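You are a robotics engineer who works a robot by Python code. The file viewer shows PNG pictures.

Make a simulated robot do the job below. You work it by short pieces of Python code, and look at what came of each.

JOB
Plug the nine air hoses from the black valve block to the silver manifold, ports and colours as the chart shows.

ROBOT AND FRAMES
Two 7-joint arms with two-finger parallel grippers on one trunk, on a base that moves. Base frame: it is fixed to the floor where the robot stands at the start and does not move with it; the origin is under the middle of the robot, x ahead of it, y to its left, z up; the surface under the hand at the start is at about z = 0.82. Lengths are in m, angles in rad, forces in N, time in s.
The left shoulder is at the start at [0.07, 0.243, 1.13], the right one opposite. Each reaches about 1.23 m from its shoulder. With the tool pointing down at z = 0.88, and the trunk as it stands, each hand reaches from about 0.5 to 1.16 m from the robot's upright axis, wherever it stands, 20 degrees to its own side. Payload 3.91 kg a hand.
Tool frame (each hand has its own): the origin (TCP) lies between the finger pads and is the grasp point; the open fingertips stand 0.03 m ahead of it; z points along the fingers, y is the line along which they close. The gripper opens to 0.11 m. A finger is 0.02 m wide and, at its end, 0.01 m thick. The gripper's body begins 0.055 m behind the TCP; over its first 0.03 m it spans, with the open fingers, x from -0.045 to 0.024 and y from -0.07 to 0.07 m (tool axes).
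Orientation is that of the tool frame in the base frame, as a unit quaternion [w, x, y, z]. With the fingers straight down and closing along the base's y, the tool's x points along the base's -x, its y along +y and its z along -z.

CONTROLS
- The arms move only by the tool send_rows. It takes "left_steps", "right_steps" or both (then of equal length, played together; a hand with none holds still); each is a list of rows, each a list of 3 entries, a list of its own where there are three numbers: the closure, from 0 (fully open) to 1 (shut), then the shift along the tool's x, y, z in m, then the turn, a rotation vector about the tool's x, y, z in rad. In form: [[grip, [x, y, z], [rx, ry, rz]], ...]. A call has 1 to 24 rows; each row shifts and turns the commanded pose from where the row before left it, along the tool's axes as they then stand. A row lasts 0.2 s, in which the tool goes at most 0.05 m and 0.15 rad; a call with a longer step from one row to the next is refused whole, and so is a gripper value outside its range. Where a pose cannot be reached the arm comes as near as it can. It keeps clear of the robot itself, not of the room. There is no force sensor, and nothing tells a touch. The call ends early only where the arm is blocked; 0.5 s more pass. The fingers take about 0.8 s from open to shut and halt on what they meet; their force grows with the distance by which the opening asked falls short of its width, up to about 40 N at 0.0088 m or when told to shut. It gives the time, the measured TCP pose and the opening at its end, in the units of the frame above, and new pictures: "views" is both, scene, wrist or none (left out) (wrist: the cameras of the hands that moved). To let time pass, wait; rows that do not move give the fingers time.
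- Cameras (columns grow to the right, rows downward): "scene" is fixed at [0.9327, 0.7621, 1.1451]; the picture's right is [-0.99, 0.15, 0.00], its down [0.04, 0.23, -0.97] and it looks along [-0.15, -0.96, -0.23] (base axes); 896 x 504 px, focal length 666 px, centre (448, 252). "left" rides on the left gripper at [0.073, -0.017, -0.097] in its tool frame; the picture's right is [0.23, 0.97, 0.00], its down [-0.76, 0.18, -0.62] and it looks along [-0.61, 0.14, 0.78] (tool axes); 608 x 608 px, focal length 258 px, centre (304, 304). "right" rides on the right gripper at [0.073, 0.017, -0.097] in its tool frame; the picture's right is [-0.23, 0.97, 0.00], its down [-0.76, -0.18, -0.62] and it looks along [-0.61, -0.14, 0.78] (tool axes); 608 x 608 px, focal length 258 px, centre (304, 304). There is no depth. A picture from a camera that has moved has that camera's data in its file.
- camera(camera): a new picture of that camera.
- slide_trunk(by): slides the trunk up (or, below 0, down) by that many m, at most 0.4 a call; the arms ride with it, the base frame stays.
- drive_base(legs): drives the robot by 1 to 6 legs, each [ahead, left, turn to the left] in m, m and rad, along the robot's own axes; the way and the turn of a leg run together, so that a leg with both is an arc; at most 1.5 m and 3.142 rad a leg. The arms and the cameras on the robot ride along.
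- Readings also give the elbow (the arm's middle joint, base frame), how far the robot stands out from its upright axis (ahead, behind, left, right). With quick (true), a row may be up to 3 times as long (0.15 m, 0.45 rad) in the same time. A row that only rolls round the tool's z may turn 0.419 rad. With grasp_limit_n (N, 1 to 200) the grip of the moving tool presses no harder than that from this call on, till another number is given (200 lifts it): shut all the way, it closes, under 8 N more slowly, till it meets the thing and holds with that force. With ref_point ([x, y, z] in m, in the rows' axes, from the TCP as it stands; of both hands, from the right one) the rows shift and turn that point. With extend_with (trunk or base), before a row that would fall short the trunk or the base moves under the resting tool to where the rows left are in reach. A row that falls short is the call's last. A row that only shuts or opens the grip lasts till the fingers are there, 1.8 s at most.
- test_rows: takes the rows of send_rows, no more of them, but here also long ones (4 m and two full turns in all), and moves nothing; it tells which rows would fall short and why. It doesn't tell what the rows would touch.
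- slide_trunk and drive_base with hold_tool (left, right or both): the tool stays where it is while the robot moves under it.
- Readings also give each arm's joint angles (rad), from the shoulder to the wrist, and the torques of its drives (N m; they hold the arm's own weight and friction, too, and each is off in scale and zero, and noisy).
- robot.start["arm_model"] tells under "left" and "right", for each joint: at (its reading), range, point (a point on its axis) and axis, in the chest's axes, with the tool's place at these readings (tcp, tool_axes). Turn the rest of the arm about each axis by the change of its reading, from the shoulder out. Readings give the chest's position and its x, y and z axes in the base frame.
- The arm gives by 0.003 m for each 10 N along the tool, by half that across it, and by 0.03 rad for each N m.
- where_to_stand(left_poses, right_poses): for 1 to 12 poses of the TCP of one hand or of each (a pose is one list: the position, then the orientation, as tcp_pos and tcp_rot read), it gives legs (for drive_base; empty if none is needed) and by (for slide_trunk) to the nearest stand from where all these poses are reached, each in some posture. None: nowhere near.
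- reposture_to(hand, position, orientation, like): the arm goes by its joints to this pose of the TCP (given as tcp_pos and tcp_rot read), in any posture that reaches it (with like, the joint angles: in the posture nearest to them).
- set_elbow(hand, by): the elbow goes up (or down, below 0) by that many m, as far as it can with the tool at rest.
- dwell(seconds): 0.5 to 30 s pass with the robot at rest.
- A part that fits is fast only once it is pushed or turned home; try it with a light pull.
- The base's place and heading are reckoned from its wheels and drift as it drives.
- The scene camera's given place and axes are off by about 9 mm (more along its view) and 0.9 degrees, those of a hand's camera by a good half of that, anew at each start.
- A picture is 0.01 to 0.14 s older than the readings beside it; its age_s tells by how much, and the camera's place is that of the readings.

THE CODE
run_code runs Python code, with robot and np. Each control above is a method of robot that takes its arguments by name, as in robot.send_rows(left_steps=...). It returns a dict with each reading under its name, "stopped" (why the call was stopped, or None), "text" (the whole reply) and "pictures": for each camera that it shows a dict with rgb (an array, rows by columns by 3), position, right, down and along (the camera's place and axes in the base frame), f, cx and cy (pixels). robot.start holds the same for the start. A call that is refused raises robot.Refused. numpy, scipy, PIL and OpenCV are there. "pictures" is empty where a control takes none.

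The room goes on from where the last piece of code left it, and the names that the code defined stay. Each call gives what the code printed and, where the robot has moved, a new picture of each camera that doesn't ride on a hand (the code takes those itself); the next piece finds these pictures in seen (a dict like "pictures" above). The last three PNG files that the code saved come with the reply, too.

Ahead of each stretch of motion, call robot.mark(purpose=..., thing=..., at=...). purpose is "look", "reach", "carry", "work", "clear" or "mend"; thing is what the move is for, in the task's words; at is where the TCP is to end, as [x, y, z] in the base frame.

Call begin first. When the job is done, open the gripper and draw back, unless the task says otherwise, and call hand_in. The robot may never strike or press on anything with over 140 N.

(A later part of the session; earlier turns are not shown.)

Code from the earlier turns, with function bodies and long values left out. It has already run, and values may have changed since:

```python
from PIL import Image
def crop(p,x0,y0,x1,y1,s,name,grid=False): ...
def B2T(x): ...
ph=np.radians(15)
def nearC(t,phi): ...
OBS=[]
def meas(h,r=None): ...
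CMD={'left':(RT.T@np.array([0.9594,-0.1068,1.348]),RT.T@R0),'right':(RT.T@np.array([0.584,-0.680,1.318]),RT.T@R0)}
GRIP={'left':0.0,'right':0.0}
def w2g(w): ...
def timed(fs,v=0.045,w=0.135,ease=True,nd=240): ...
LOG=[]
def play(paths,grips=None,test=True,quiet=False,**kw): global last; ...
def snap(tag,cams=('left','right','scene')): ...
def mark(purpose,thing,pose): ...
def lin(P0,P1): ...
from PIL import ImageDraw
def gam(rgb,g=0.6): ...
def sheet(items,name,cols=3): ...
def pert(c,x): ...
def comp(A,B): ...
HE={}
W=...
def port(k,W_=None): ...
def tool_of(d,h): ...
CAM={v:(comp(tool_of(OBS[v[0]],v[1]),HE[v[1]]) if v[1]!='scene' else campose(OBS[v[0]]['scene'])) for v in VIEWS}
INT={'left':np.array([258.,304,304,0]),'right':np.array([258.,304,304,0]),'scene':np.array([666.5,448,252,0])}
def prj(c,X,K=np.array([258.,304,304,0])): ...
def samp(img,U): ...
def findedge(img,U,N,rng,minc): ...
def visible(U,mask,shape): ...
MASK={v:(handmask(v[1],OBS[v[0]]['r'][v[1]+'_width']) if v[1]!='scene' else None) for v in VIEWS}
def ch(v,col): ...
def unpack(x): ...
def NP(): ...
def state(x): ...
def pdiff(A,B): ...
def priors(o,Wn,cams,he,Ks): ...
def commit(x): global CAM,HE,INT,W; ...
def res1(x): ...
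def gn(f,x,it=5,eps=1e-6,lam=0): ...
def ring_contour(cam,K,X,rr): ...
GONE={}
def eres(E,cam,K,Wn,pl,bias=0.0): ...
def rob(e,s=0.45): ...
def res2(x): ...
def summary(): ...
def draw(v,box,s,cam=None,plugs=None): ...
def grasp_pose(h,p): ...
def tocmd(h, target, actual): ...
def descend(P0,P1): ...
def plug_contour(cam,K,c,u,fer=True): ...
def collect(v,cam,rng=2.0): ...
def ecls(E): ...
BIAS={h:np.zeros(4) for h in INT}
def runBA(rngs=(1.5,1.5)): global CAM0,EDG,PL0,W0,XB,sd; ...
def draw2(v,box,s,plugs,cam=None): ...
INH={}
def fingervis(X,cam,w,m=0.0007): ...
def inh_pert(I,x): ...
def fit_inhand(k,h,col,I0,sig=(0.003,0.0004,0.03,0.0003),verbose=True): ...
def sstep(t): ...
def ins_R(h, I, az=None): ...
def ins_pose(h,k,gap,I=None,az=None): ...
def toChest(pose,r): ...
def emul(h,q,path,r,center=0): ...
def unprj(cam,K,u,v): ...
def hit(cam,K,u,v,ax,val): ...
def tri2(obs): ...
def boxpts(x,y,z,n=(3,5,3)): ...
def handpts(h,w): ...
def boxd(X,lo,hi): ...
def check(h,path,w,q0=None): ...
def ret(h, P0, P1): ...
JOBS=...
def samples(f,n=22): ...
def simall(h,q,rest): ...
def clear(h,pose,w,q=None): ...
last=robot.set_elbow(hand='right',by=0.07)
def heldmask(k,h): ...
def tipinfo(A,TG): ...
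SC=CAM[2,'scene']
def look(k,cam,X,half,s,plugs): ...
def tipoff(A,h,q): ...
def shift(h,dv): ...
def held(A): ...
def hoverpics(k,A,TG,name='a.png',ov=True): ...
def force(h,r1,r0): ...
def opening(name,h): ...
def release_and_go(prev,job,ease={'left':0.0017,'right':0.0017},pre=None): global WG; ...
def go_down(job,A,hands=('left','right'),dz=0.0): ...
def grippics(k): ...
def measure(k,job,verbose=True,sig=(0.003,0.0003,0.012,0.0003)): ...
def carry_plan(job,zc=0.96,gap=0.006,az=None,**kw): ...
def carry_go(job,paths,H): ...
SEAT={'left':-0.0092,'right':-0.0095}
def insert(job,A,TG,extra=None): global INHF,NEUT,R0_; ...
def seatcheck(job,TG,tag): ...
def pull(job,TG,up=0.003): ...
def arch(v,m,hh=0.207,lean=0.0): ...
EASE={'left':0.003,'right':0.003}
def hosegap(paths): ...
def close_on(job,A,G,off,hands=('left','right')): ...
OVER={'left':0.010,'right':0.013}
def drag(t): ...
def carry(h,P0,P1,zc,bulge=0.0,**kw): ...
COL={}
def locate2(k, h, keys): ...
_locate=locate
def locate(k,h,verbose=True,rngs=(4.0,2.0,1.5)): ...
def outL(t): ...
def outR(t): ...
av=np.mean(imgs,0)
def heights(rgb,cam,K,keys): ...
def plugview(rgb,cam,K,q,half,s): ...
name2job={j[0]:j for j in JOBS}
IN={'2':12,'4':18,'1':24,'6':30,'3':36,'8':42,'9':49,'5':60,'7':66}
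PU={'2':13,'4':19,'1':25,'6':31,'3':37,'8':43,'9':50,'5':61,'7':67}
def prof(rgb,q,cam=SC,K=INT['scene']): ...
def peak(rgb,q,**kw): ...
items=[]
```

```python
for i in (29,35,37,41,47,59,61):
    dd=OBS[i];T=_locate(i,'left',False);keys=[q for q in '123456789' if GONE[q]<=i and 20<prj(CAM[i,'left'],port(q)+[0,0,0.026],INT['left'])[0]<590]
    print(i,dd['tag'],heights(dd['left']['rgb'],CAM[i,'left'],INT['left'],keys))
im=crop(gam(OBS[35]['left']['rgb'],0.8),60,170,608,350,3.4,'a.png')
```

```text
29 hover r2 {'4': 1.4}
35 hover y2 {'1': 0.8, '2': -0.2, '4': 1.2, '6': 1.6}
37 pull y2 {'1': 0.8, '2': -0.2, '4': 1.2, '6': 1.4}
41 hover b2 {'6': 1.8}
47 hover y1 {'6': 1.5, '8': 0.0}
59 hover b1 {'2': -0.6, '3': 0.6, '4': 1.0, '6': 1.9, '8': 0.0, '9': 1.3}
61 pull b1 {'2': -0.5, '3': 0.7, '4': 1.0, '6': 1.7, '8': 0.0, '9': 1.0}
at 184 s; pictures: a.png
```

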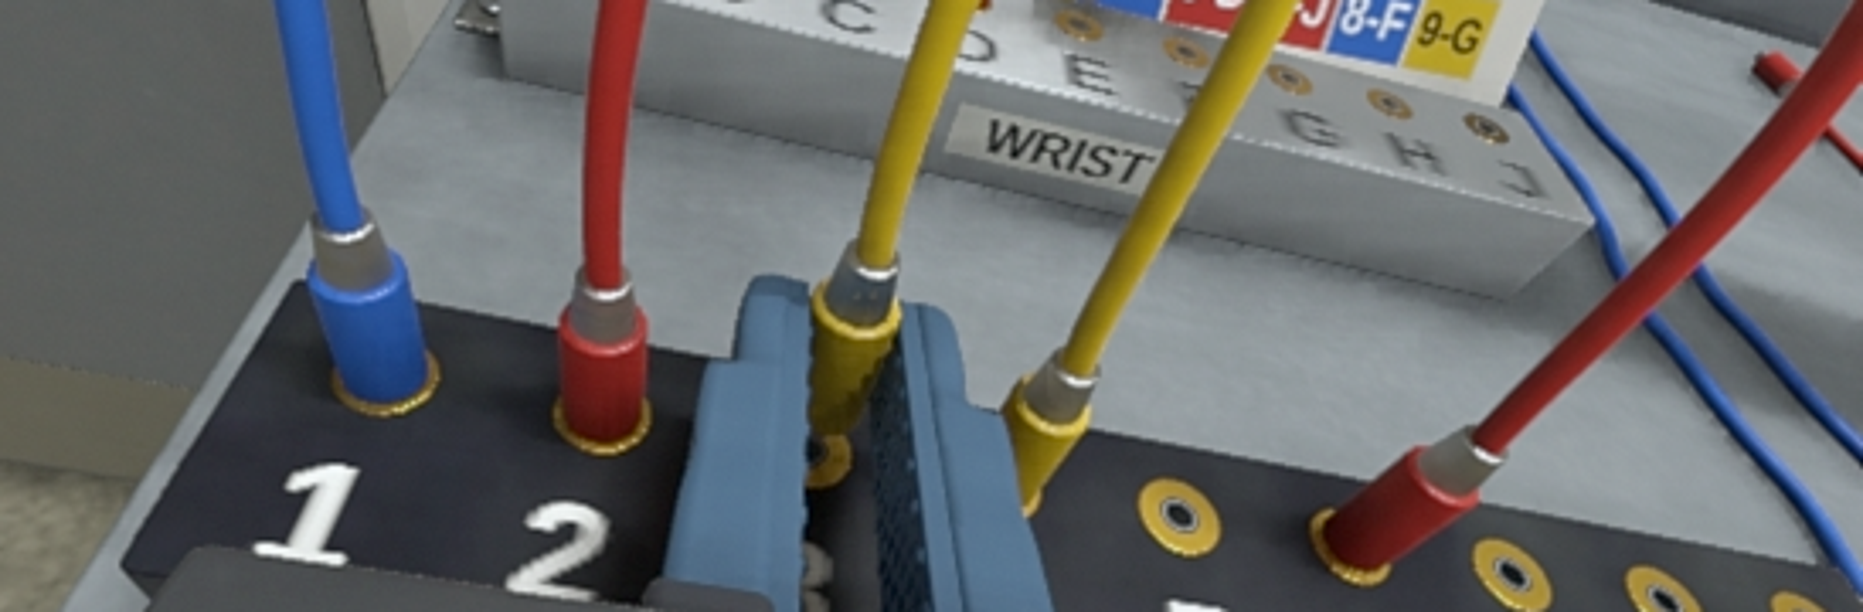

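```python
RISE={'1':0.6,'2':0,'3':0.4,'4':1.3,'5':1.0,'6':1.6,'7':1.8,'8':2.7,'9':1.2}
def locate3(k,skip=()):
    h='left';v=(k,h);d=OBS[k];mask=heldmask(k,h);T0=tool_of(d,h);T=T0;x=np.zeros(7);K=INT[h]
    for rng in(4,2.5,1.5):
        cam=comp(T,HE[h]);Xs=[];Ms=[];Ns=[];Bs=[]
        for q in '123456789':
            if q not in skip:
                c=port(q)+[0,0,0.0132+RISE[q]*1e-3];u=np.array([0,0,-1.]);rad,ss,U,N,ty=plug_contour(cam,K,c,u);im=ch(v,COL[q]);ok=visible(U,mask,im.shape)&((ty==0)|(ty==3))
                M,g,st=findedge(im,U,N,rng,10);ok&=g
                Xs.append((c+W['r']*rad+W['L']*ss[:,None]*u)[ok]);Ms.append(M[ok]);Ns.append(N[ok]);Bs.append(np.full(ok.sum(),BIAS[h]['rby'.index(COL[q])]))
            rad,U,N=ring_contour(cam,K,port(q),W['rr']);o_=cam[0]-port(q);o_[2]=0;o_/=np.linalg.norm(o_);im=ch(v,'y');ok=visible(U,mask,im.shape)&(rad@o_>0.2)
            M,g,st=findedge(im,U,N,rng,8);ok&=g
            Xs.append((port(q)+W['rr']*rad)[ok]);Ms.append(M[ok]);Ns.append(N[ok]);Bs.append(np.full(ok.sum(),-0.4))
        Xs,Ms,Ns,Bs=map(np.concatenate,(Xs,Ms,Ns,Bs))
        e2=lambda x:((prj(comp(pert(T0,x),HE[h]),Xs,K)-Ms)*Ns).sum(1)-Bs-x[6]
        x,s_,c_=gn(lambda x:np.r_[rob(e2(x),0.6*max(1,rng/1.5)),x[:3]/0.0009,x[3:6]/0.0016,x[6]/0.2],x,4);T=pert(T0,x)
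    CAM[v]=comp(T,HE[h]);MASK[v]=mask
    print('  n',len(Xs),'res %.2f'%(np.median(np.abs(e2(x)))*1.48),'vs read',np.round(x[:6]*1e3,1),'vs cmd',np.round(pdiff(T,d['cmd']['left'])*1e3,1))
    return T
IN_=(np.array([-0.0018,0,0.0268]),np.array([-np.cos(ph),0,np.sin(ph)]));INH['left']=IN_
def hold_pose(q):
    R=nearC(1,ph);return (port(q)+[0,0,0.0135+RISE[q]*1e-3]-R@IN_[0],R)
OFFL=np.array([-0.0024,0.0012,0.0036])
g=hold_pose('1');pre=(g[0]+[-0.025,0,0]-OFFL,g[1]);P0=CMD['left']
def f(t):
    p,R=lin(P0,pre)(t);p=p.copy();p[1]=P0[0][1]+(pre[0][1]-P0[0][1])*np.sin(np.pi/2*t);p[0]=P0[0][0]+(pre[0][0]-P0[0][0])*t**1.6;return (p,R)
paths,tt=timed({'left':f},v=0.035);print(check('left',paths['left'],0.06)[0])
mark('mend','plug in valve port 1',g)
play(paths,{'left':[w2g(0.11-0.086*min(1,t/0.6)) for t in tt]})
d=snap('re1');k=len(OBS)-1;T=locate3(k);print(np.round((T[0]-g[0])*1e3,1))
def rowview(k,name='a.png'):
    pl=[(port(q)+[0,0,0.0132+RISE[q]*1e-3],np.array([0,0,-1.])) for q in '123456789']
    draw((k,'left'),(100,170,608,380),3.5,plugs=pl).save(name)
rowview(k)
```

```text
{'table': 32, 'blocks': 65, 'chart': 266, 'wall': 546, 'others': 648, 'arch': 92, 'jm': (4, 0.23), 'q2max': 1.26, 'dq': 0.07}
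t 186.8 rows 8
  left gp [0.6932 0.5602 0.8782] err mm [-2.9  1.8  5.9] mrad [2. 4. 8.] w 0.0238 q [ 1.26  1.18 -2.02  1.92 -0.97 -0.59 -0.81] elb [0.11 0.72 1.24]
  right gp [0.8866 0.0625 0.9673] err mm [-2.5 -3.   2.1] mrad [-1. -0.  5.] w 0.1095 q [ 1.56  1.   -1.96  1.97  1.63 -0.49 -0.33] elb [ 0.77 -0.54  1.31]
  n 250 res 0.43 vs read [-2.1  0.  -0.2 -0.3 -1.4 -1.5] vs cmd [-5.2  2.4  6.2  1.7  2.2  6.4]
[-27.8   1.2   2.6]
at 187 s; pictures: scene, a.png
```

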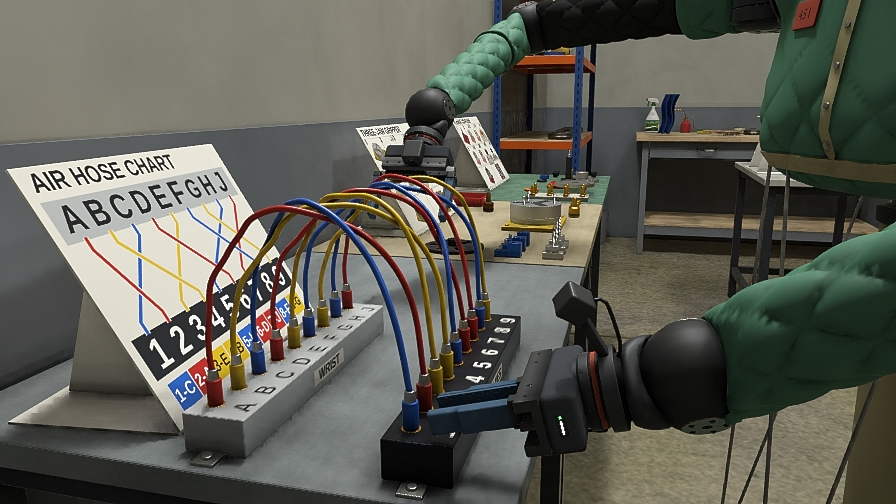

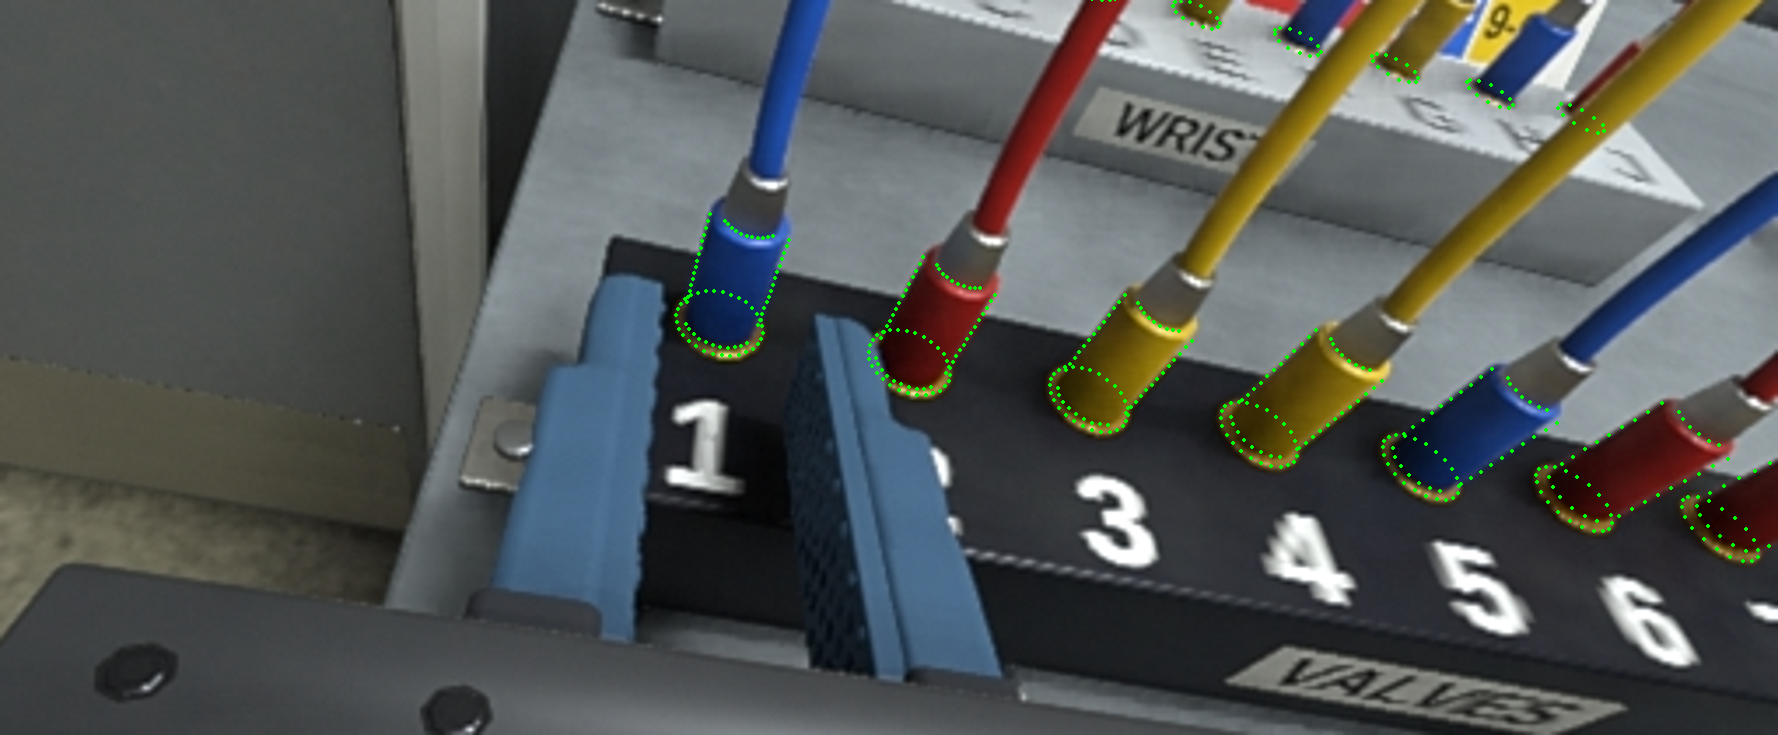

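```python
import inspect
print(CMD['left'],GRIP,RISE)
print(hold_pose('1'),T)
print(last['text'])
```

```text
(array([0.6729, 0.5582, 0.8786]), array([[ 0.2588,  0.    ,  0.9659],
       [ 0.    , -1.    ,  0.    ],
       [ 0.9659,  0.    , -0.2588]])) {'left': 0.7818181818181817, 'right': 0.0} {'1': 0.6, '2': 0, '3': 0.4, '4': 1.3, '5': 1.0, '6': 1.6, '7': 1.8, '8': 2.7, '9': 1.2}
(array([0.6955, 0.5594, 0.8822]), array([[ 0.2588,  0.    ,  0.9659],
       [ 0.    , -1.    ,  0.    ],
       [ 0.9659,  0.    , -0.2588]])) (array([0.6677, 0.5606, 0.8848]), array([[ 0.261 ,  0.0064,  0.9653],
       [-0.    , -1.    ,  0.0066],
       [ 0.9653, -0.0017, -0.261 ]]))
time: 186.8
left_tcp_pos: [0.8375, 0.2471, 0.8845]
left_tcp_rot: [0.12, 0.778, -0.159, 0.595]
left_width: 0.0238
left_joint angles: [1.265, 1.178, -2.019, 1.925, -0.967, -0.586, -0.813]
left_joint torques: [27.81, 9.3, 15.86, 7.93, -0.74, -0.98, 0.1]
left_elbow: [0.3899, 0.6125, 1.2416]
right_tcp_pos: [0.8319, -0.3102, 0.9851]
right_tcp_rot: [0.299, -0.514, 0.779, 0.197]
right_width: 0.1095
right_joint angles: [1.562, 1.005, -1.958, 1.97, 1.628, -0.492, -0.328]
right_joint torques: [33.18, 0.05, 24.22, 2.79, -0.24, 0.46, -0.01]
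right_elbow: [0.4902, -0.7983, 1.3147]
left joints allow a turn about the tool's z of: [2.443, -6.283]
trunk travel left (down, up): [-0.775, 0.165]
robot x, y, heading: [0.0997, -0.117, 0.0]
stands out: [0.802, 0.27, 0.822, 0.773]
chest position: [0.1117, -0.1171, 1.3312]
chest axes: [[1.0, 0.0015, -0.008], [-0.0015, 1.0, -0.0007], [0.008, 0.0007, 1.0]]
at 187 s; pictures: none, as the robot has not moved
```

```python
k=len(OBS)-1
rowview(k)
print({q:np.round(port(q),4) for q in '123456789'})
```

```text
{'1': array([0.7209, 0.5594, 0.8594]), '2': array([0.7207, 0.5194, 0.8594]), '3': array([0.7205, 0.4794, 0.8594]), '4': array([0.7203, 0.4394, 0.8594]), '5': array([0.7202, 0.3995, 0.8594]), '6': array([0.72  , 0.3595, 0.8594]), '7': array([0.7198, 0.3195, 0.8594]), '8': array([0.7196, 0.2795, 0.8594]), '9': array([0.7194, 0.2395, 0.8594])}
at 187 s; pictures: a.png
```

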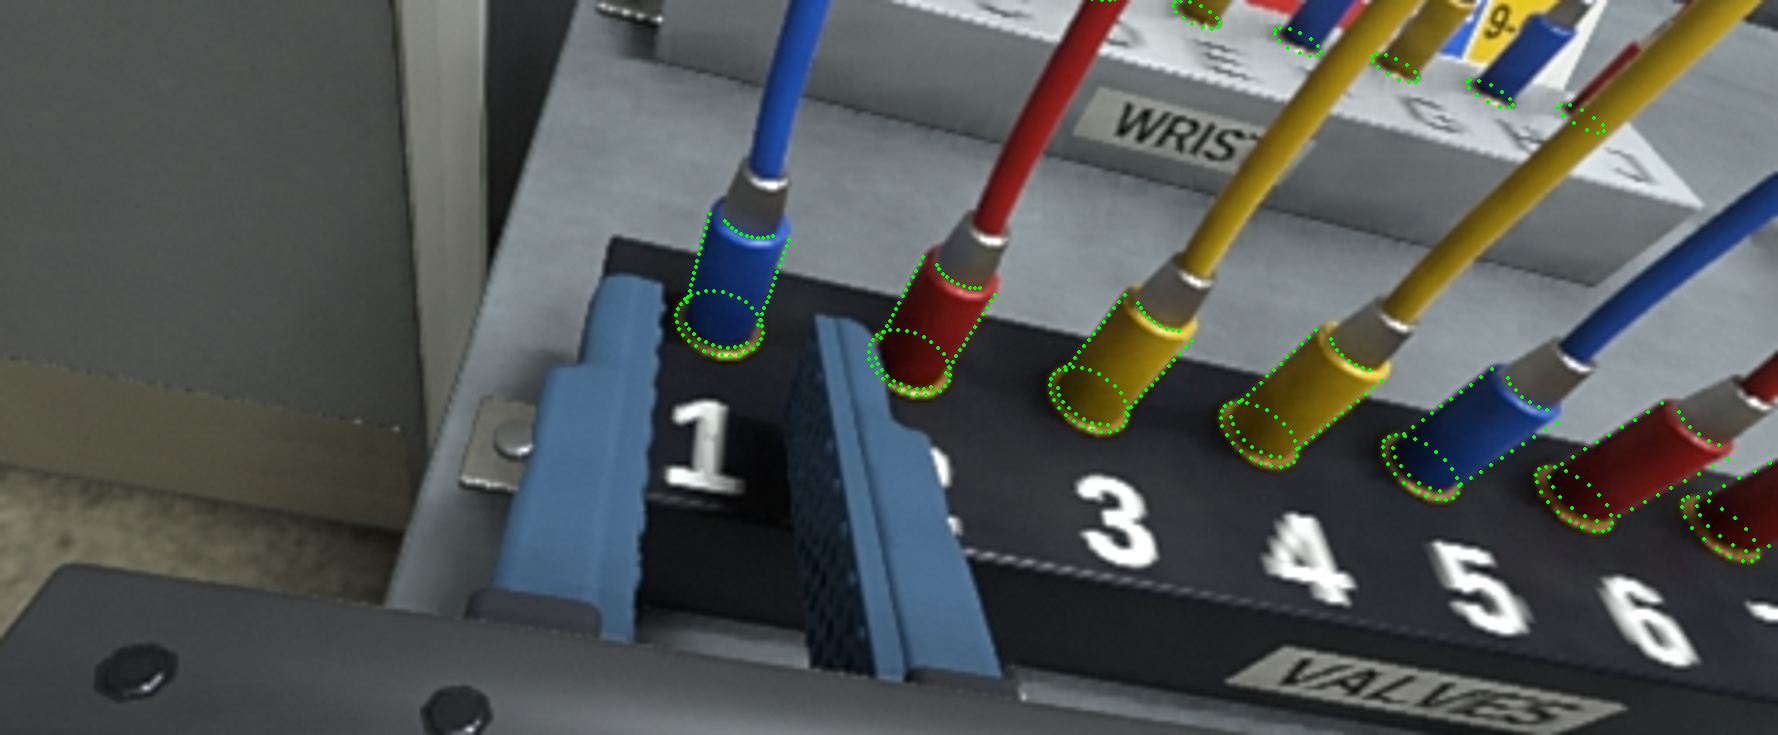

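```python
h='left'
def regrip(q,T):
    global Rn,Pn
    g=hold_pose(q);P1=tocmd(h,(g[0],T[1]),T);P0=CMD[h]
    mark('mend','air hose plug in valve port %s'%q,P1)
    f=lin(P0,P1)
    mid=f(0.6);mid=(np.array([mid[0][0],P1[0][1],P1[0][2]]),mid[1])
    play({h:[mid,P1,P1]},{h:[GRIP[h],GRIP[h],1.0]},quiet=True)
    Rn=last;Pn=CMD[h];snap('regrip '+q,cams=('left',));k=len(OBS)-1
    print('width',last['left_width']);Tg=locate3(k,skip=(q,));print('  actual-hold',np.round((Tg[0]-g[0])*1e3,1));return Tg
def repress(q,over=0.010):
    P=[(Pn[0]+[0,0,-(RISE[q]*1e-3+over*s)],Pn[1]) for s in (0.55,1.0)]
    mark('mend','press the air hose plug home in valve port %s'%q,P[-1])
    play({h:P},quiet=True);snap('repress '+q,cams=('left','scene'));k=len(OBS)-1
    print('  F',np.round(force(h,last,Rn)));return locate3(k,skip=(q,))
Tg=regrip('1',T)
Tp=repress('1');print('moved',np.round((Tp[0]-Tg[0])*1e3,2))
rowview(len(OBS)-1)
```

```text
width 0.0133
  n 179 res 0.35 vs read [-2.   0.9 -0.4  1.2 -0.8 -1.2] vs cmd [-5.3  2.6  5.6  3.1  4.1  7. ]
  actual-hold [-0.1  0.2 -0.6]
  F [  1.   0. -22.]
  n 182 res 0.40 vs read [-1.4  1.1  0.5  0.3 -0.8 -0.1] vs cmd [ -5.6   2.5  15.    3.1 -18.6   7.9]
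moved [-0.25 -0.1  -1.25]
at 189 s; pictures: scene, a.png
```

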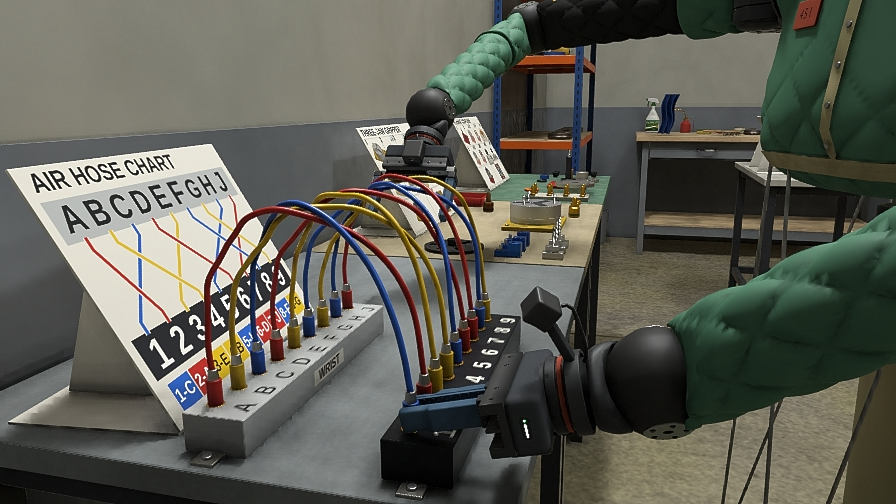

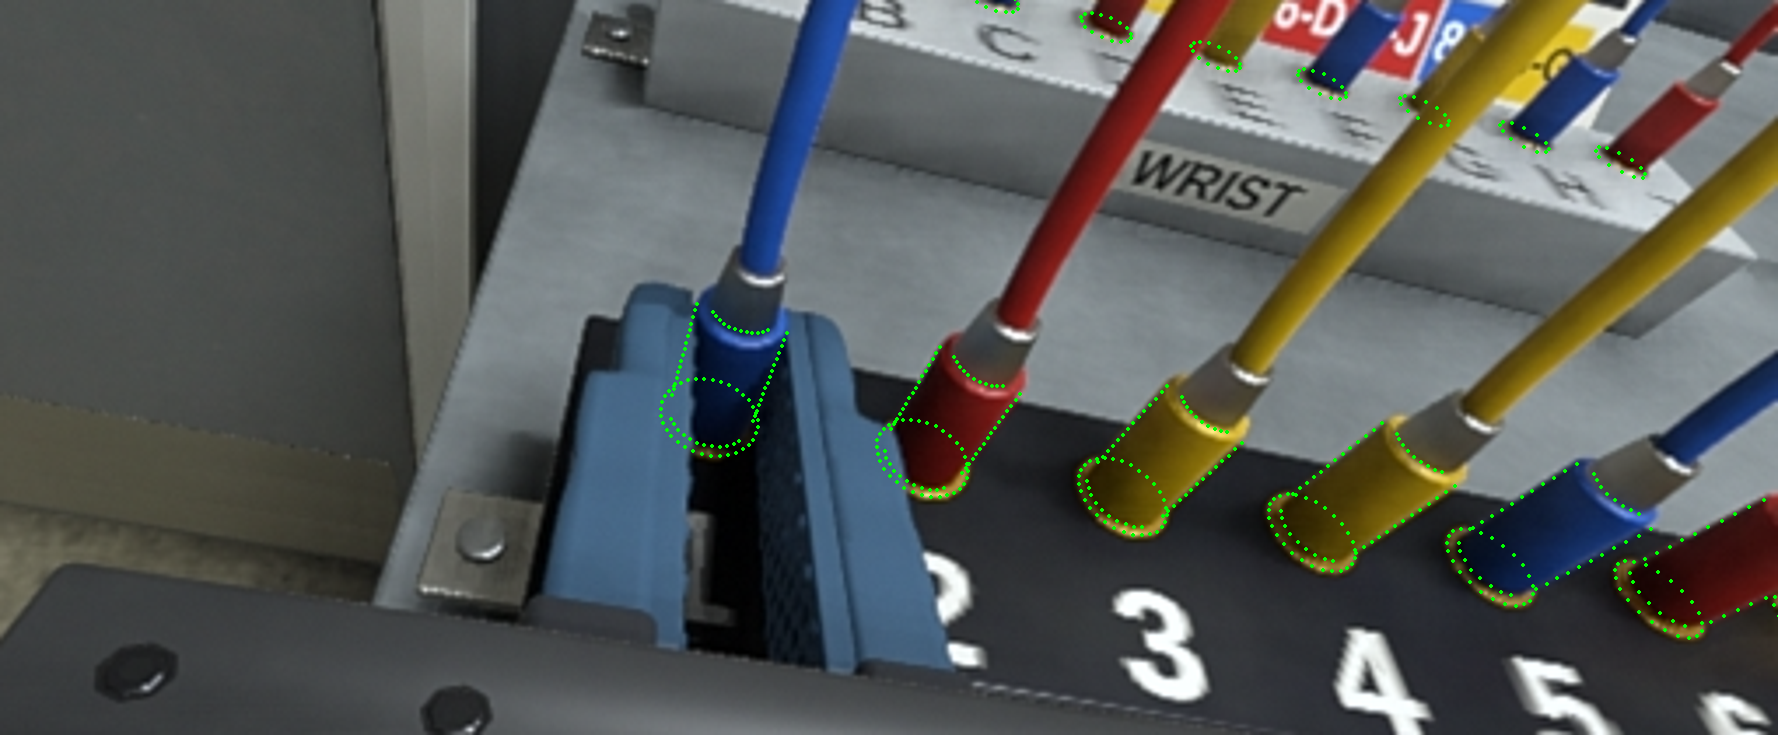

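```python
def tug(q,up=0.0010):
    n=Pn[0]+[0,0,-RISE[q]*1e-3]
    P=[(n+[0,0,-0.003],Pn[1]),(n+[0,0,up],Pn[1])]
    mark('work','light pull on the air hose plug in valve port %s'%q,P[-1])
    play({h:P},quiet=True);snap('tug '+q,cams=('left',));k=len(OBS)-1
    print('  F',np.round(force(h,last,Rn),1));return locate3(k,skip=(q,))
tipz=lambda T:(T[0]+T[1]@IN_[0])[2]
print('heights at press',heights(OBS[-1]['left']['rgb'],CAM[len(OBS)-1,'left'],INT['left'],'12345'))
print('heights at grip',heights(OBS[-2]['left']['rgb'],CAM[len(OBS)-2,'left'],INT['left'],'12345'))
Tt=tug('1');print('tip',[(round((tipz(x)-tipz(Tg))*1e3,2)) for x in (Tp,Tt)])
print('heights at pull',heights(OBS[-1]['left']['rgb'],CAM[len(OBS)-1,'left'],INT['left'],'12345'))
```

```text
heights at press {'1': -0.2, '2': -0.3, '3': 0.5, '4': 0.9, '5': 0.5}
heights at grip {'1': 0.9, '2': -0.3, '3': 0.5, '4': 1.1, '5': 0.6}
  F [-4.2 -0.3  3.2]
  n 183 res 0.39 vs read [-1.6  1.3 -0.   0.3 -0.8  0.1] vs cmd [-4.9  2.6  4.5  1.   4.6  6. ]
tip [np.float64(-0.67), np.float64(-0.74)]
heights at pull {'1': 0.8, '2': -0.2, '3': 0.5, '4': 1.0, '5': 0.5}
at 190 s; pictures: scene
```

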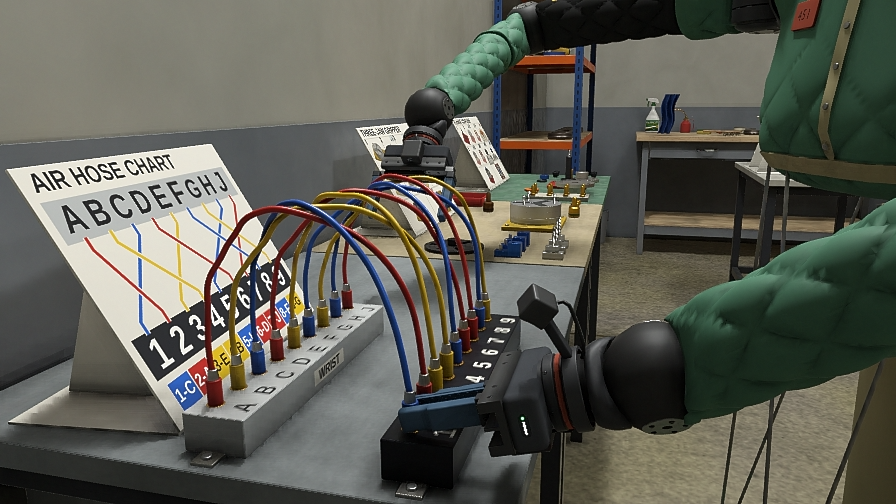

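```python
def avg(n=6,cam='scene'): return np.mean([robot.camera(camera=cam)['pictures'][cam]['rgb'].astype(float) for _ in range(n)],0)
av=avg()
for nm,im in (('pre',OBS[-4]['scene']['rgb']),('press',OBS[-2]['scene']['rgb']),('pull',av)):
    print(nm,heights(im,SC,INT['scene'],'123'),[round(peak(im,q),1) for q in '123'])
ims=[plugview(OBS[k]['left']['rgb'],CAM[k,'left'],INT['left'],'1',50,8) for k in range(len(OBS)-4,len(OBS))]
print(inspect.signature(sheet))
Wd=sum(i.size[0] for i in ims);S=Image.new('RGB',(Wd,ims[0].size[1]));x=0
for i in ims: S.paste(i,(x,0));x+=i.size[0]
S.save('a.png')
```

```text
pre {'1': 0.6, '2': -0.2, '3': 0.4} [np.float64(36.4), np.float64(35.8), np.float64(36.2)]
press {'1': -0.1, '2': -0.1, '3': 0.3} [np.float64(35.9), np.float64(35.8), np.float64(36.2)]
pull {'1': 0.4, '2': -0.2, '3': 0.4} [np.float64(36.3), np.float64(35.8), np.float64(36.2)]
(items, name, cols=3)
at 190 s; pictures: a.png
```

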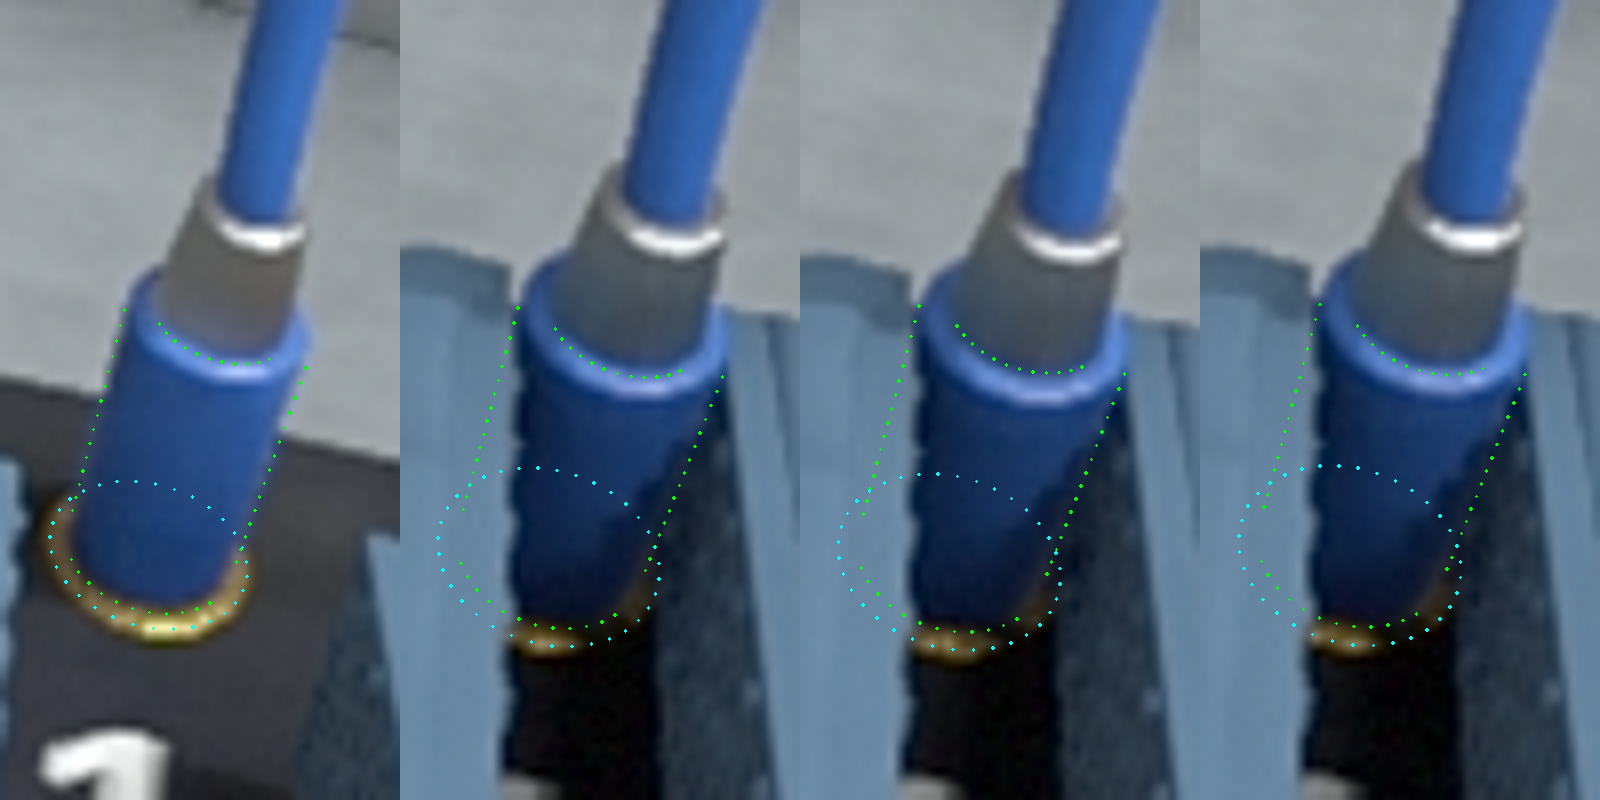

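```python
print(SEAT,OVER)
print([ (i,d['tag']) for i,d in enumerate(OBS)])
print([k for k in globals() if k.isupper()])
try: print(JOBS)
except Exception as e: print(e)
```

```text
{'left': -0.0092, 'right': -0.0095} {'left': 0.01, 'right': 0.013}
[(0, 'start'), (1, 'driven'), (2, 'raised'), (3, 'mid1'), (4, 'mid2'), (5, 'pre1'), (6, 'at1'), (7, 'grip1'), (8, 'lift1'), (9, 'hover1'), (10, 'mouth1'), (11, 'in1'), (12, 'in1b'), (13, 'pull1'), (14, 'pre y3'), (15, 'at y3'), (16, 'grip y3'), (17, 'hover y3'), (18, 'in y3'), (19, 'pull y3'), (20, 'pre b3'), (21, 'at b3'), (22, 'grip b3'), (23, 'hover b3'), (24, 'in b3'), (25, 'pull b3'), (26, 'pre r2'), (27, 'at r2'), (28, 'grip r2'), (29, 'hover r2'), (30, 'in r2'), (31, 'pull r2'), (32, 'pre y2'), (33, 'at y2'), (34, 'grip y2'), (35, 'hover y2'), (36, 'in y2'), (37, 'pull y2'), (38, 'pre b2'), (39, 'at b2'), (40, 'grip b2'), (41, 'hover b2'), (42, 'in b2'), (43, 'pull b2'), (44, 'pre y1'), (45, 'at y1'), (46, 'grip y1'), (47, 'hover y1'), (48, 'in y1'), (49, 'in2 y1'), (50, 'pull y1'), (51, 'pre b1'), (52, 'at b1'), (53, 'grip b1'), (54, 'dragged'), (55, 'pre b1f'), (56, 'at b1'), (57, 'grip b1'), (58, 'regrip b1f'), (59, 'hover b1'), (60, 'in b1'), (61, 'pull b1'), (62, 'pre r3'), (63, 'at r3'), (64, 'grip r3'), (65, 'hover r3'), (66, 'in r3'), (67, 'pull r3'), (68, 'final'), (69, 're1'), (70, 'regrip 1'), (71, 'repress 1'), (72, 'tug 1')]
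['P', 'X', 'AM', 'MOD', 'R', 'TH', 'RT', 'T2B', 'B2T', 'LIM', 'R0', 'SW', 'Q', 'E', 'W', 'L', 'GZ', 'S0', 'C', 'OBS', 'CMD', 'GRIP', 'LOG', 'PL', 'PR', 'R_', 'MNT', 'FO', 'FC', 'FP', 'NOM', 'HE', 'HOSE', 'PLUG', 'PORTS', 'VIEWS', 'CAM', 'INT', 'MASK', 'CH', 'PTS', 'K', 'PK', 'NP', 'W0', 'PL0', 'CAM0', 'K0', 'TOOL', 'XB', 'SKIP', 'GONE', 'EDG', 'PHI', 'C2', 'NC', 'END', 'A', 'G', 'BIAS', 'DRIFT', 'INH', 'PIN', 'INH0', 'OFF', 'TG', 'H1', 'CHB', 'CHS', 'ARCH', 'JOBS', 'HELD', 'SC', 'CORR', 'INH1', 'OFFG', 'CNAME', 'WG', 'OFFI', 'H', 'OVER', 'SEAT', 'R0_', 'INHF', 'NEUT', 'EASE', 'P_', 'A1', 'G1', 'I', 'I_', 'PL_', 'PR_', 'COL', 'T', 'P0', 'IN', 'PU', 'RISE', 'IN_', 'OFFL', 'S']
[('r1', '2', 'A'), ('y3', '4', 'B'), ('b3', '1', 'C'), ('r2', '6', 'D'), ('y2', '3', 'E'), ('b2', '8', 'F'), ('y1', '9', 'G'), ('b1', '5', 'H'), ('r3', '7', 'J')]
at 190 s; pictures: none, as the robot has not moved
```

```python
tags={d['tag']:i for i,d in enumerate(OBS)}
for name,v,m in JOBS:
    if name=='r1': ks=[9,10,11,12,13,14]
    else:
        k0=tags['hover '+name];k1=tags['pull '+name];ks=list(range(k0,k1+2))
    print(name,v,m)
    r0=OBS[ks[0]]['r']
    for k in ks[1:]:
        d=OBS[k];s='   %-9s'%d['tag']
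        for hh,q in(('left',v),('right',m)):
            if d['tag'].startswith(('pre','final')): F=np.zeros(3)
            else: F=force(hh,d['r'],r0)
            try: hs=heights(d['scene']['rgb'],SC,INT['scene'],q)[q];pk=peak(d['scene']['rgb'],q)
            except Exception as e: hs=pk=np.nan
            try: hc=heights(d[hh]['rgb'],CAM[k,hh],INT[hh],q)[q]
            except Exception as e: hc=np.nan
            s+=' | %s F %s cmdz %.1f sc %.1f pk %.1f hand %.1f'%(q,np.round(F),d['cmd'][hh][0][2]*1e3,hs,pk,hc)
        print(s)
```

```text
r1 2 A
   mouth1    | 2 F [-2.  0.  1.] cmdz 888.7 sc 0.0 pk 33.2 hand 0.0 | A F [ 0. -0.  0.] cmdz 903.1 sc 0.0 pk 36.2 hand 0.0
   in1       | 2 F [-1. -2. -9.] cmdz 874.7 sc 0.9 pk 36.3 hand -0.0 | A F [ -1.  -1. -13.] cmdz 889.0 sc 0.0 pk 39.9 hand 0.0
   in1b      | 2 F [ -0.  -4. -16.] cmdz 870.7 sc 0.4 pk 35.7 hand -0.5 | A F [ -1.   2. -19.] cmdz 882.0 sc -0.3 pk 35.7 hand -0.2
   pull1     | 2 F [-2. -2. -0.] cmdz 879.1 sc 0.5 pk 35.8 hand -0.0 | A F [ 1. -1.  0.] cmdz 892.8 sc -0.5 pk 35.8 hand -0.1
   pre y3    | 2 F [0. 0. 0.] cmdz 894.4 sc -0.3 pk 35.8 hand 0.0 | A F [0. 0. 0.] cmdz 892.7 sc -0.3 pk 35.9 hand 0.0
y3 4 B
   in y3     | 4 F [  1.  -2. -18.] cmdz 871.9 sc 0.7 pk 36.2 hand -0.9 | B F [  3.   2. -23.] cmdz 880.7 sc 0.1 pk 36.0 hand -0.6
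   pull y3   | 4 F [-2.  1.  9.] cmdz 882.9 sc 0.8 pk 36.2 hand -0.2 | B F [ 5. -4.  5.] cmdz 893.7 sc 0.1 pk 35.9 hand -0.5
   pre b3    | 4 F [0. 0. 0.] cmdz 894.4 sc 1.4 pk 37.4 hand 0.0 | B F [0. 0. 0.] cmdz 892.7 sc 0.1 pk 36.0 hand 0.0
b3 1 C
   in b3     | 1 F [  0.  -2. -18.] cmdz 869.6 sc -0.0 pk 36.0 hand -0.2 | C F [ -2.   6. -20.] cmdz 882.8 sc 0.2 pk 35.5 hand -0.1
   pull b3   | 1 F [-1.  2.  7.] cmdz 880.6 sc -0.0 pk 36.3 hand 0.7 | C F [2. 2. 8.] cmdz 895.8 sc -0.0 pk 35.6 hand 0.4
   pre r2    | 1 F [0. 0. 0.] cmdz 894.4 sc 0.5 pk 36.4 hand 0.0 | C F [0. 0. 0.] cmdz 892.7 sc -0.1 pk 35.5 hand 0.0
r2 6 D
   in r2     | 6 F [  1.  -4. -16.] cmdz 872.2 sc 1.0 pk 35.5 hand 0.1 | D F [ -0.   5. -19.] cmdz 881.9 sc 0.0 pk 35.5 hand -0.3
   pull r2   | 6 F [-2. -2.  8.] cmdz 883.2 sc 1.1 pk 36.3 hand 0.7 | D F [ 0. -0.  2.] cmdz 894.9 sc -0.1 pk 35.5 hand -0.2
   pre y2    | 6 F [0. 0. 0.] cmdz 894.4 sc 1.4 pk 37.7 hand 0.0 | D F [0. 0. 0.] cmdz 892.7 sc -0.2 pk 35.5 hand 0.0
y2 3 E
   in y2     | 3 F [  5.  -1. -19.] cmdz 871.0 sc 0.7 pk 36.2 hand 0.0 | E F [ -2.   3. -21.] cmdz 880.9 sc 0.9 pk 36.6 hand -0.6
   pull y2   | 3 F [1. 2. 6.] cmdz 882.0 sc 0.8 pk 36.2 hand 1.0 | E F [-2. -6.  8.] cmdz 893.9 sc 0.2 pk 36.5 hand -0.4
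   pre b2    | 3 F [0. 0. 0.] cmdz 894.4 sc 0.2 pk 36.2 hand 0.0 | E F [0. 0. 0.] cmdz 892.7 sc -0.2 pk 36.3 hand 0.0
b2 8 F
   in b2     | 8 F [  1.  -2. -17.] cmdz 871.5 sc 0.8 pk 36.0 hand -0.2 | F F [  2.   5. -23.] cmdz 883.8 sc 0.3 pk 35.6 hand -0.3
   pull b2   | 8 F [ 0. -0. 10.] cmdz 882.5 sc 1.4 pk 36.1 hand 1.4 | F F [ 1. -0.  6.] cmdz 896.8 sc 0.4 pk 35.5 hand -0.1
   pre y1    | 8 F [0. 0. 0.] cmdz 894.4 sc 3.1 pk 38.6 hand 0.0 | F F [0. 0. 0.] cmdz 892.7 sc 0.3 pk 35.5 hand 0.0
y1 9 G
   in y1     | 9 F [  1.  -3. -20.] cmdz 870.5 sc 1.6 pk 36.1 hand -0.2 | G F [ -2.   3. -19.] cmdz 884.1 sc 0.5 pk 36.7 hand 1.1
   in2 y1    | 9 F [ -0.  -2. -26.] cmdz 867.5 sc 1.5 pk 35.6 hand -0.4 | G F [  0.   4. -31.] cmdz 879.1 sc 0.1 pk 35.5 hand -0.4
   pull y1   | 9 F [1. 1. 7.] cmdz 881.5 sc 1.9 pk 36.6 hand 1.0 | G F [ 0. -2.  7.] cmdz 897.1 sc 0.1 pk 35.5 hand -0.2
   pre b1    | 9 F [0. 0. 0.] cmdz 894.4 sc 1.2 pk 36.6 hand 0.3 | G F [0. 0. 0.] cmdz 924.0 sc 0.1 pk 35.5 hand 0.1
b1 5 H
   in b1     | 5 F [  3.  -1. -21.] cmdz 867.9 sc 0.4 pk 35.7 hand -0.0 | H F [ -0.   5. -28.] cmdz 881.2 sc 0.5 pk 35.3 hand 0.4
   pull b1   | 5 F [ 1.  1. 10.] cmdz 880.9 sc 0.8 pk 35.9 hand 1.1 | H F [ 2. -1.  8.] cmdz 897.2 sc 0.2 pk 35.2 hand 0.5
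   pre r3    | 5 F [0. 0. 0.] cmdz 894.4 sc 0.8 pk 36.9 hand 0.0 | H F [0. 0. 0.] cmdz 892.7 sc 0.7 pk 36.4 hand 0.0
r3 7 J
   in r3     | 7 F [ -1.  -6. -23.] cmdz 869.0 sc 1.6 pk 35.7 hand -1.8 | J F [  3.   5. -32.] cmdz 880.0 sc -0.0 pk 35.5 hand 1.0
   pull r3   | 7 F [-3. -1.  9.] cmdz 882.0 sc 2.5 pk 36.4 hand -0.5 | J F [ 0. -2.  8.] cmdz 896.0 sc -0.3 pk 35.6 hand 0.2
   final     | 7 F [0. 0. 0.] cmdz 914.0 sc 1.8 pk 37.6 hand 0.0 | J F [0. 0. 0.] cmdz 983.0 sc -0.3 pk 35.6 hand nan
at 190 s; pictures: none, as the robot has not moved
```

```python
print(EASE)
for k,d in enumerate(OBS):
    if d['tag'].startswith(('in','pull','tug','repress','regrip')): print(d['tag'],d['r']['time'],d['scene'].get('age_s') if 'scene' in d else None,end=' | ')
print()
for i,(c,r) in enumerate(LOG[-40:]): print(r['time'],np.round(c['left'][0]*1e3,1),r['left_width'],np.round(B2T(r['left_tcp_pos'])*1e3,1))
```

```text
{'left': 0.003, 'right': 0.003}
in1 31.9 0.1 | in1b 32.4 0.119 | pull1 33.1 0.089 | in y3 50.9 0.108 | pull y3 51.6 0.112 | in b3 68.2 0.092 | pull b3 69.0 0.096 | in r2 85.4 0.108 | pull r2 86.0 0.111 | in y2 104.7 0.102 | pull y2 105.5 0.106 | in b2 121.5 0.116 | pull b2 122.4 0.104 | in y1 138.1 0.097 | in2 y1 138.9 0.117 | pull y1 139.4 0.086 | regrip b1f 154.1 0.107 | in b1 162.1 0.112 | pull b1 162.9 0.116 | in r3 179.0 0.11 | pull r3 179.8 0.114 | regrip 1 188.0 None | repress 1 188.7 0.108 | tug 1 189.6 None | 
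112.2 [688.1  88.6 894.4] 0.0264 [686.2  90.8 897.1]
113.3 [687.4  88.3 849.1] 0.0264 [685.5  90.  852.3]
115.0 [687.2  87.4 848.7] 0.0134 [685.9  89.6 850.9]
120.1 [696.8 278.2 895.1] 0.0134 [694.6 278.5 897.9]
121.5 [698.2 277.5 871.5] 0.0134 [693.6 278.5 881.1]
122.4 [698.2 277.5 882.5] 0.0134 [696.6 278.  883. ]
123.5 [698.2 277.5 879.5] 0.0263 [696.8 277.5 883.5]
128.9 [ 684.3 -204.5  894.4] 0.0263 [ 683.5 -203.5  897.3]
130.2 [ 682.4 -203.4  849.4] 0.0262 [ 680.9 -202.9  852. ]
131.0 [ 683.3 -203.2  849.7] 0.0134 [ 682.2 -201.5  852.6]
136.8 [696.6 238.2 894.9] 0.0134 [694.9 238.  897.4]
138.1 [697.7 238.1 870.5] 0.0134 [693.7 238.2 880.6]
138.9 [697.7 238.1 867.5] 0.0134 [693.7 238.3 880.3]
139.4 [697.7 238.1 881.5] 0.0134 [694.8 238.7 881.6]
141.0 [697.7 238.1 878.5] 0.0263 [693.1 239.3 883.6]
145.8 [668.1 142.3 894.4] 0.0263 [667.4 144.6 898.8]
147.0 [667.  143.7 848.6] 0.0263 [665.7 144.5 851.4]
147.6 [667.3 142.1 849.1] 0.0136 [664.8 144.7 852.5]
149.5 [563.5  26.5 855.1] 0.0136 [562.9  28.1 859.5]
150.9 [539.   21.5 855.1] 0.0136 [536.3  22.3 858.4]
152.1 [539.   21.5 855.1] 0.0136 [536.3  22.6 858.5]
152.7 [539.   21.5 855.1] 0.0136 [536.3  22.5 858.4]
154.1 [539.   21.5 855.1] 0.0136 [536.4  22.5 858.4]
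157.1 [589.7  26.9 987.1] 0.0136 [588.7  26.7 991.6]
160.8 [697.8 398.2 894.5] 0.0136 [695.  397.4 897.3]
162.1 [699.1 398.7 867.9] 0.0136 [695.6 398.6 880.5]
162.9 [699.1 398.7 880.9] 0.0136 [696.2 399.2 880.5]
164.4 [699.1 398.7 877.9] 0.0265 [696.  400.3 881.9]
169.6 [ 692.8 -103.   894.4] 0.0265 [ 692.5 -101.1  897.2]
170.9 [ 691.5 -102.5  849.7] 0.0265 [ 693.4 -101.1  852.7]
171.8 [ 690.1 -102.3  848.9] 0.0134 [ 690.4 -101.8  852. ]
177.5 [697.9 318.3 894.4] 0.0134 [697.6 319.7 898.4]
179.0 [696. 318. 869.] 0.0134 [696.5 319.5 881.3]
179.8 [696. 318. 882.] 0.0134 [695.6 319.6 882.6]
181.5 [696. 318. 879.] 0.0265 [692.4 317.8 883.6]
184.4 [556. 388. 914.] 0.1095 [553.8 388.7 920.2]
186.8 [672.9 558.2 878.6] 0.0238 [670.  560.  884.5]
188.0 [700.6 557.  875.9] 0.0133 [697.1 558.4 881.6]
188.7 [700.6 557.  865.3] 0.0133 [696.5 557.9 879.2]
189.6 [700.6 557.  876.3] 0.0133 [698.2 558.4 880.8]
at 190 s; pictures: none, as the robot has not moved
```

```python
def letgo(q,ease=0.0008):
    n=(Pn[0]+[0,0,-RISE[q]*1e-3-ease],Pn[1])
    mark('clear','air hose plug in valve port %s'%q,n)
    play({h:[n,n]},{h:[1.0,w2g(0.024)]},quiet=True);RISE[q]=0
    print('opened',last['left_width'])
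def hop(q,qn,Tref,Pref,back=0.024,go=True):
    # out of the row, across to the next plug; Tref/Pref: an actual and its commanded pose
    g=hold_pose(qn);P0=CMD[h];P1=(g[0]-(Tref[0]-Pref[0])+[-back,0,0.0005],Pref[1])
    d=P1[0]-P0[0];Lb=abs(d[1]);t1=0.02/(0.02+Lb)
    def f(t):
        return (P0[0]+np.array([d[0]*np.sin(np.pi/2*min(1,t/(1.25*t1))),d[1]*sstep((t-0.55*t1)/(1-0.55*t1)),d[2]*min(1,t/t1)]),P0[1])
    paths,tt=timed({h:f},v=0.021 if Lb<0.05 else 0.03,w=0.1)
    print([np.round((p[0]-P0[0])*1e3,1).tolist() for p in paths[h]])
    if not go: return paths
    mark('mend','air hose plug in valve port %s'%qn,P1)
    play(paths,quiet=True);snap('re'+qn,cams=('left','scene'));k=len(OBS)-1;T=locate3(k)
    print('  actual-hold',np.round((T[0]-g[0])*1e3,1))
    print('  hand',heights(OBS[k]['left']['rgb'],CAM[k,h],INT[h],'123456789'))
    av=avg();print('  scene',heights(av,SC,INT['scene'],'123456789'),[float(round(peak(av,x),1)) for x in '123456789'])
    return T
_=hop('1','3',Tg,Pn,go=False)
_=hop('1','2',Tg,Pn,go=False)
```

```text
[[-13.0, 0.0, 0.2], [-24.2, -17.5, 0.5], [-24.2, -43.6, 0.5], [-24.2, -69.7, 0.5], [-24.2, -80.2, 0.5]]
[[-10.5, 0.0, 0.0], [-24.0, -10.8, 0.1], [-24.0, -31.8, 0.1], [-24.0, -40.2, 0.1]]
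at 190 s; pictures: none, as the robot has not moved
```

```python
def hop(q,qn,Tref,Pref,back=0.024):
    g=hold_pose(qn);P0=CMD[h];P1=(g[0]-(Tref[0]-Pref[0])+[-back,0,0.0005],Pref[1]);d=P1[0]-P0[0]
    rel=[(-0.010,0,0.3),(-0.022,-0.002,0.8),(-0.026,0.27*d[1],1),(-0.026,0.63*d[1],1),(d[0],0.91*d[1],1),(d[0],d[1],1)]
    path=[(P0[0]+[a,b,s*d[2]],P0[1]) for a,b,s in rel]
    mark('mend','air hose plug in valve port %s'%qn,P1)
    play({h:path},quiet=True);snap('re'+qn,cams=('left','scene'));k=len(OBS)-1;T=locate3(k)
    print('  actual-hold',np.round((T[0]-g[0])*1e3,1))
    print('  hand',heights(OBS[k]['left']['rgb'],CAM[k,h],INT[h],'123456789'))
    av=avg();print('  scene',heights(av,SC,INT['scene'],'123456789'),[float(round(peak(av,x),1)) for x in '123456789'])
    return T
letgo('1')
T=hop('1','3',Tg,Pn);rowview(len(OBS)-1)
```

```text
opened 0.0243
  n 348 res 0.42 vs read [-1.5 -0.1 -0.4  0.9 -1.9  1.6] vs cmd [-5.   0.7  4.1  1.9  3.   8.9]
  actual-hold [-23.7  -1.8  -1. ]
  hand {'1': 0.2, '2': -0.5, '3': 0.8, '4': 1.1, '5': 0.7, '6': 1.4, '7': 1.5, '8': 0.0, '9': 0.0}
  scene {'1': 0.1, '2': -0.3, '3': 0.4, '4': 1.5, '5': 0.7, '6': 1.5, '7': 1.7, '8': 3.1, '9': 1.6} [36.3, 35.8, 36.2, 37.4, 36.9, 37.4, 37.6, 38.5, 36.6]
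at 192 s; pictures: scene, a.png
```

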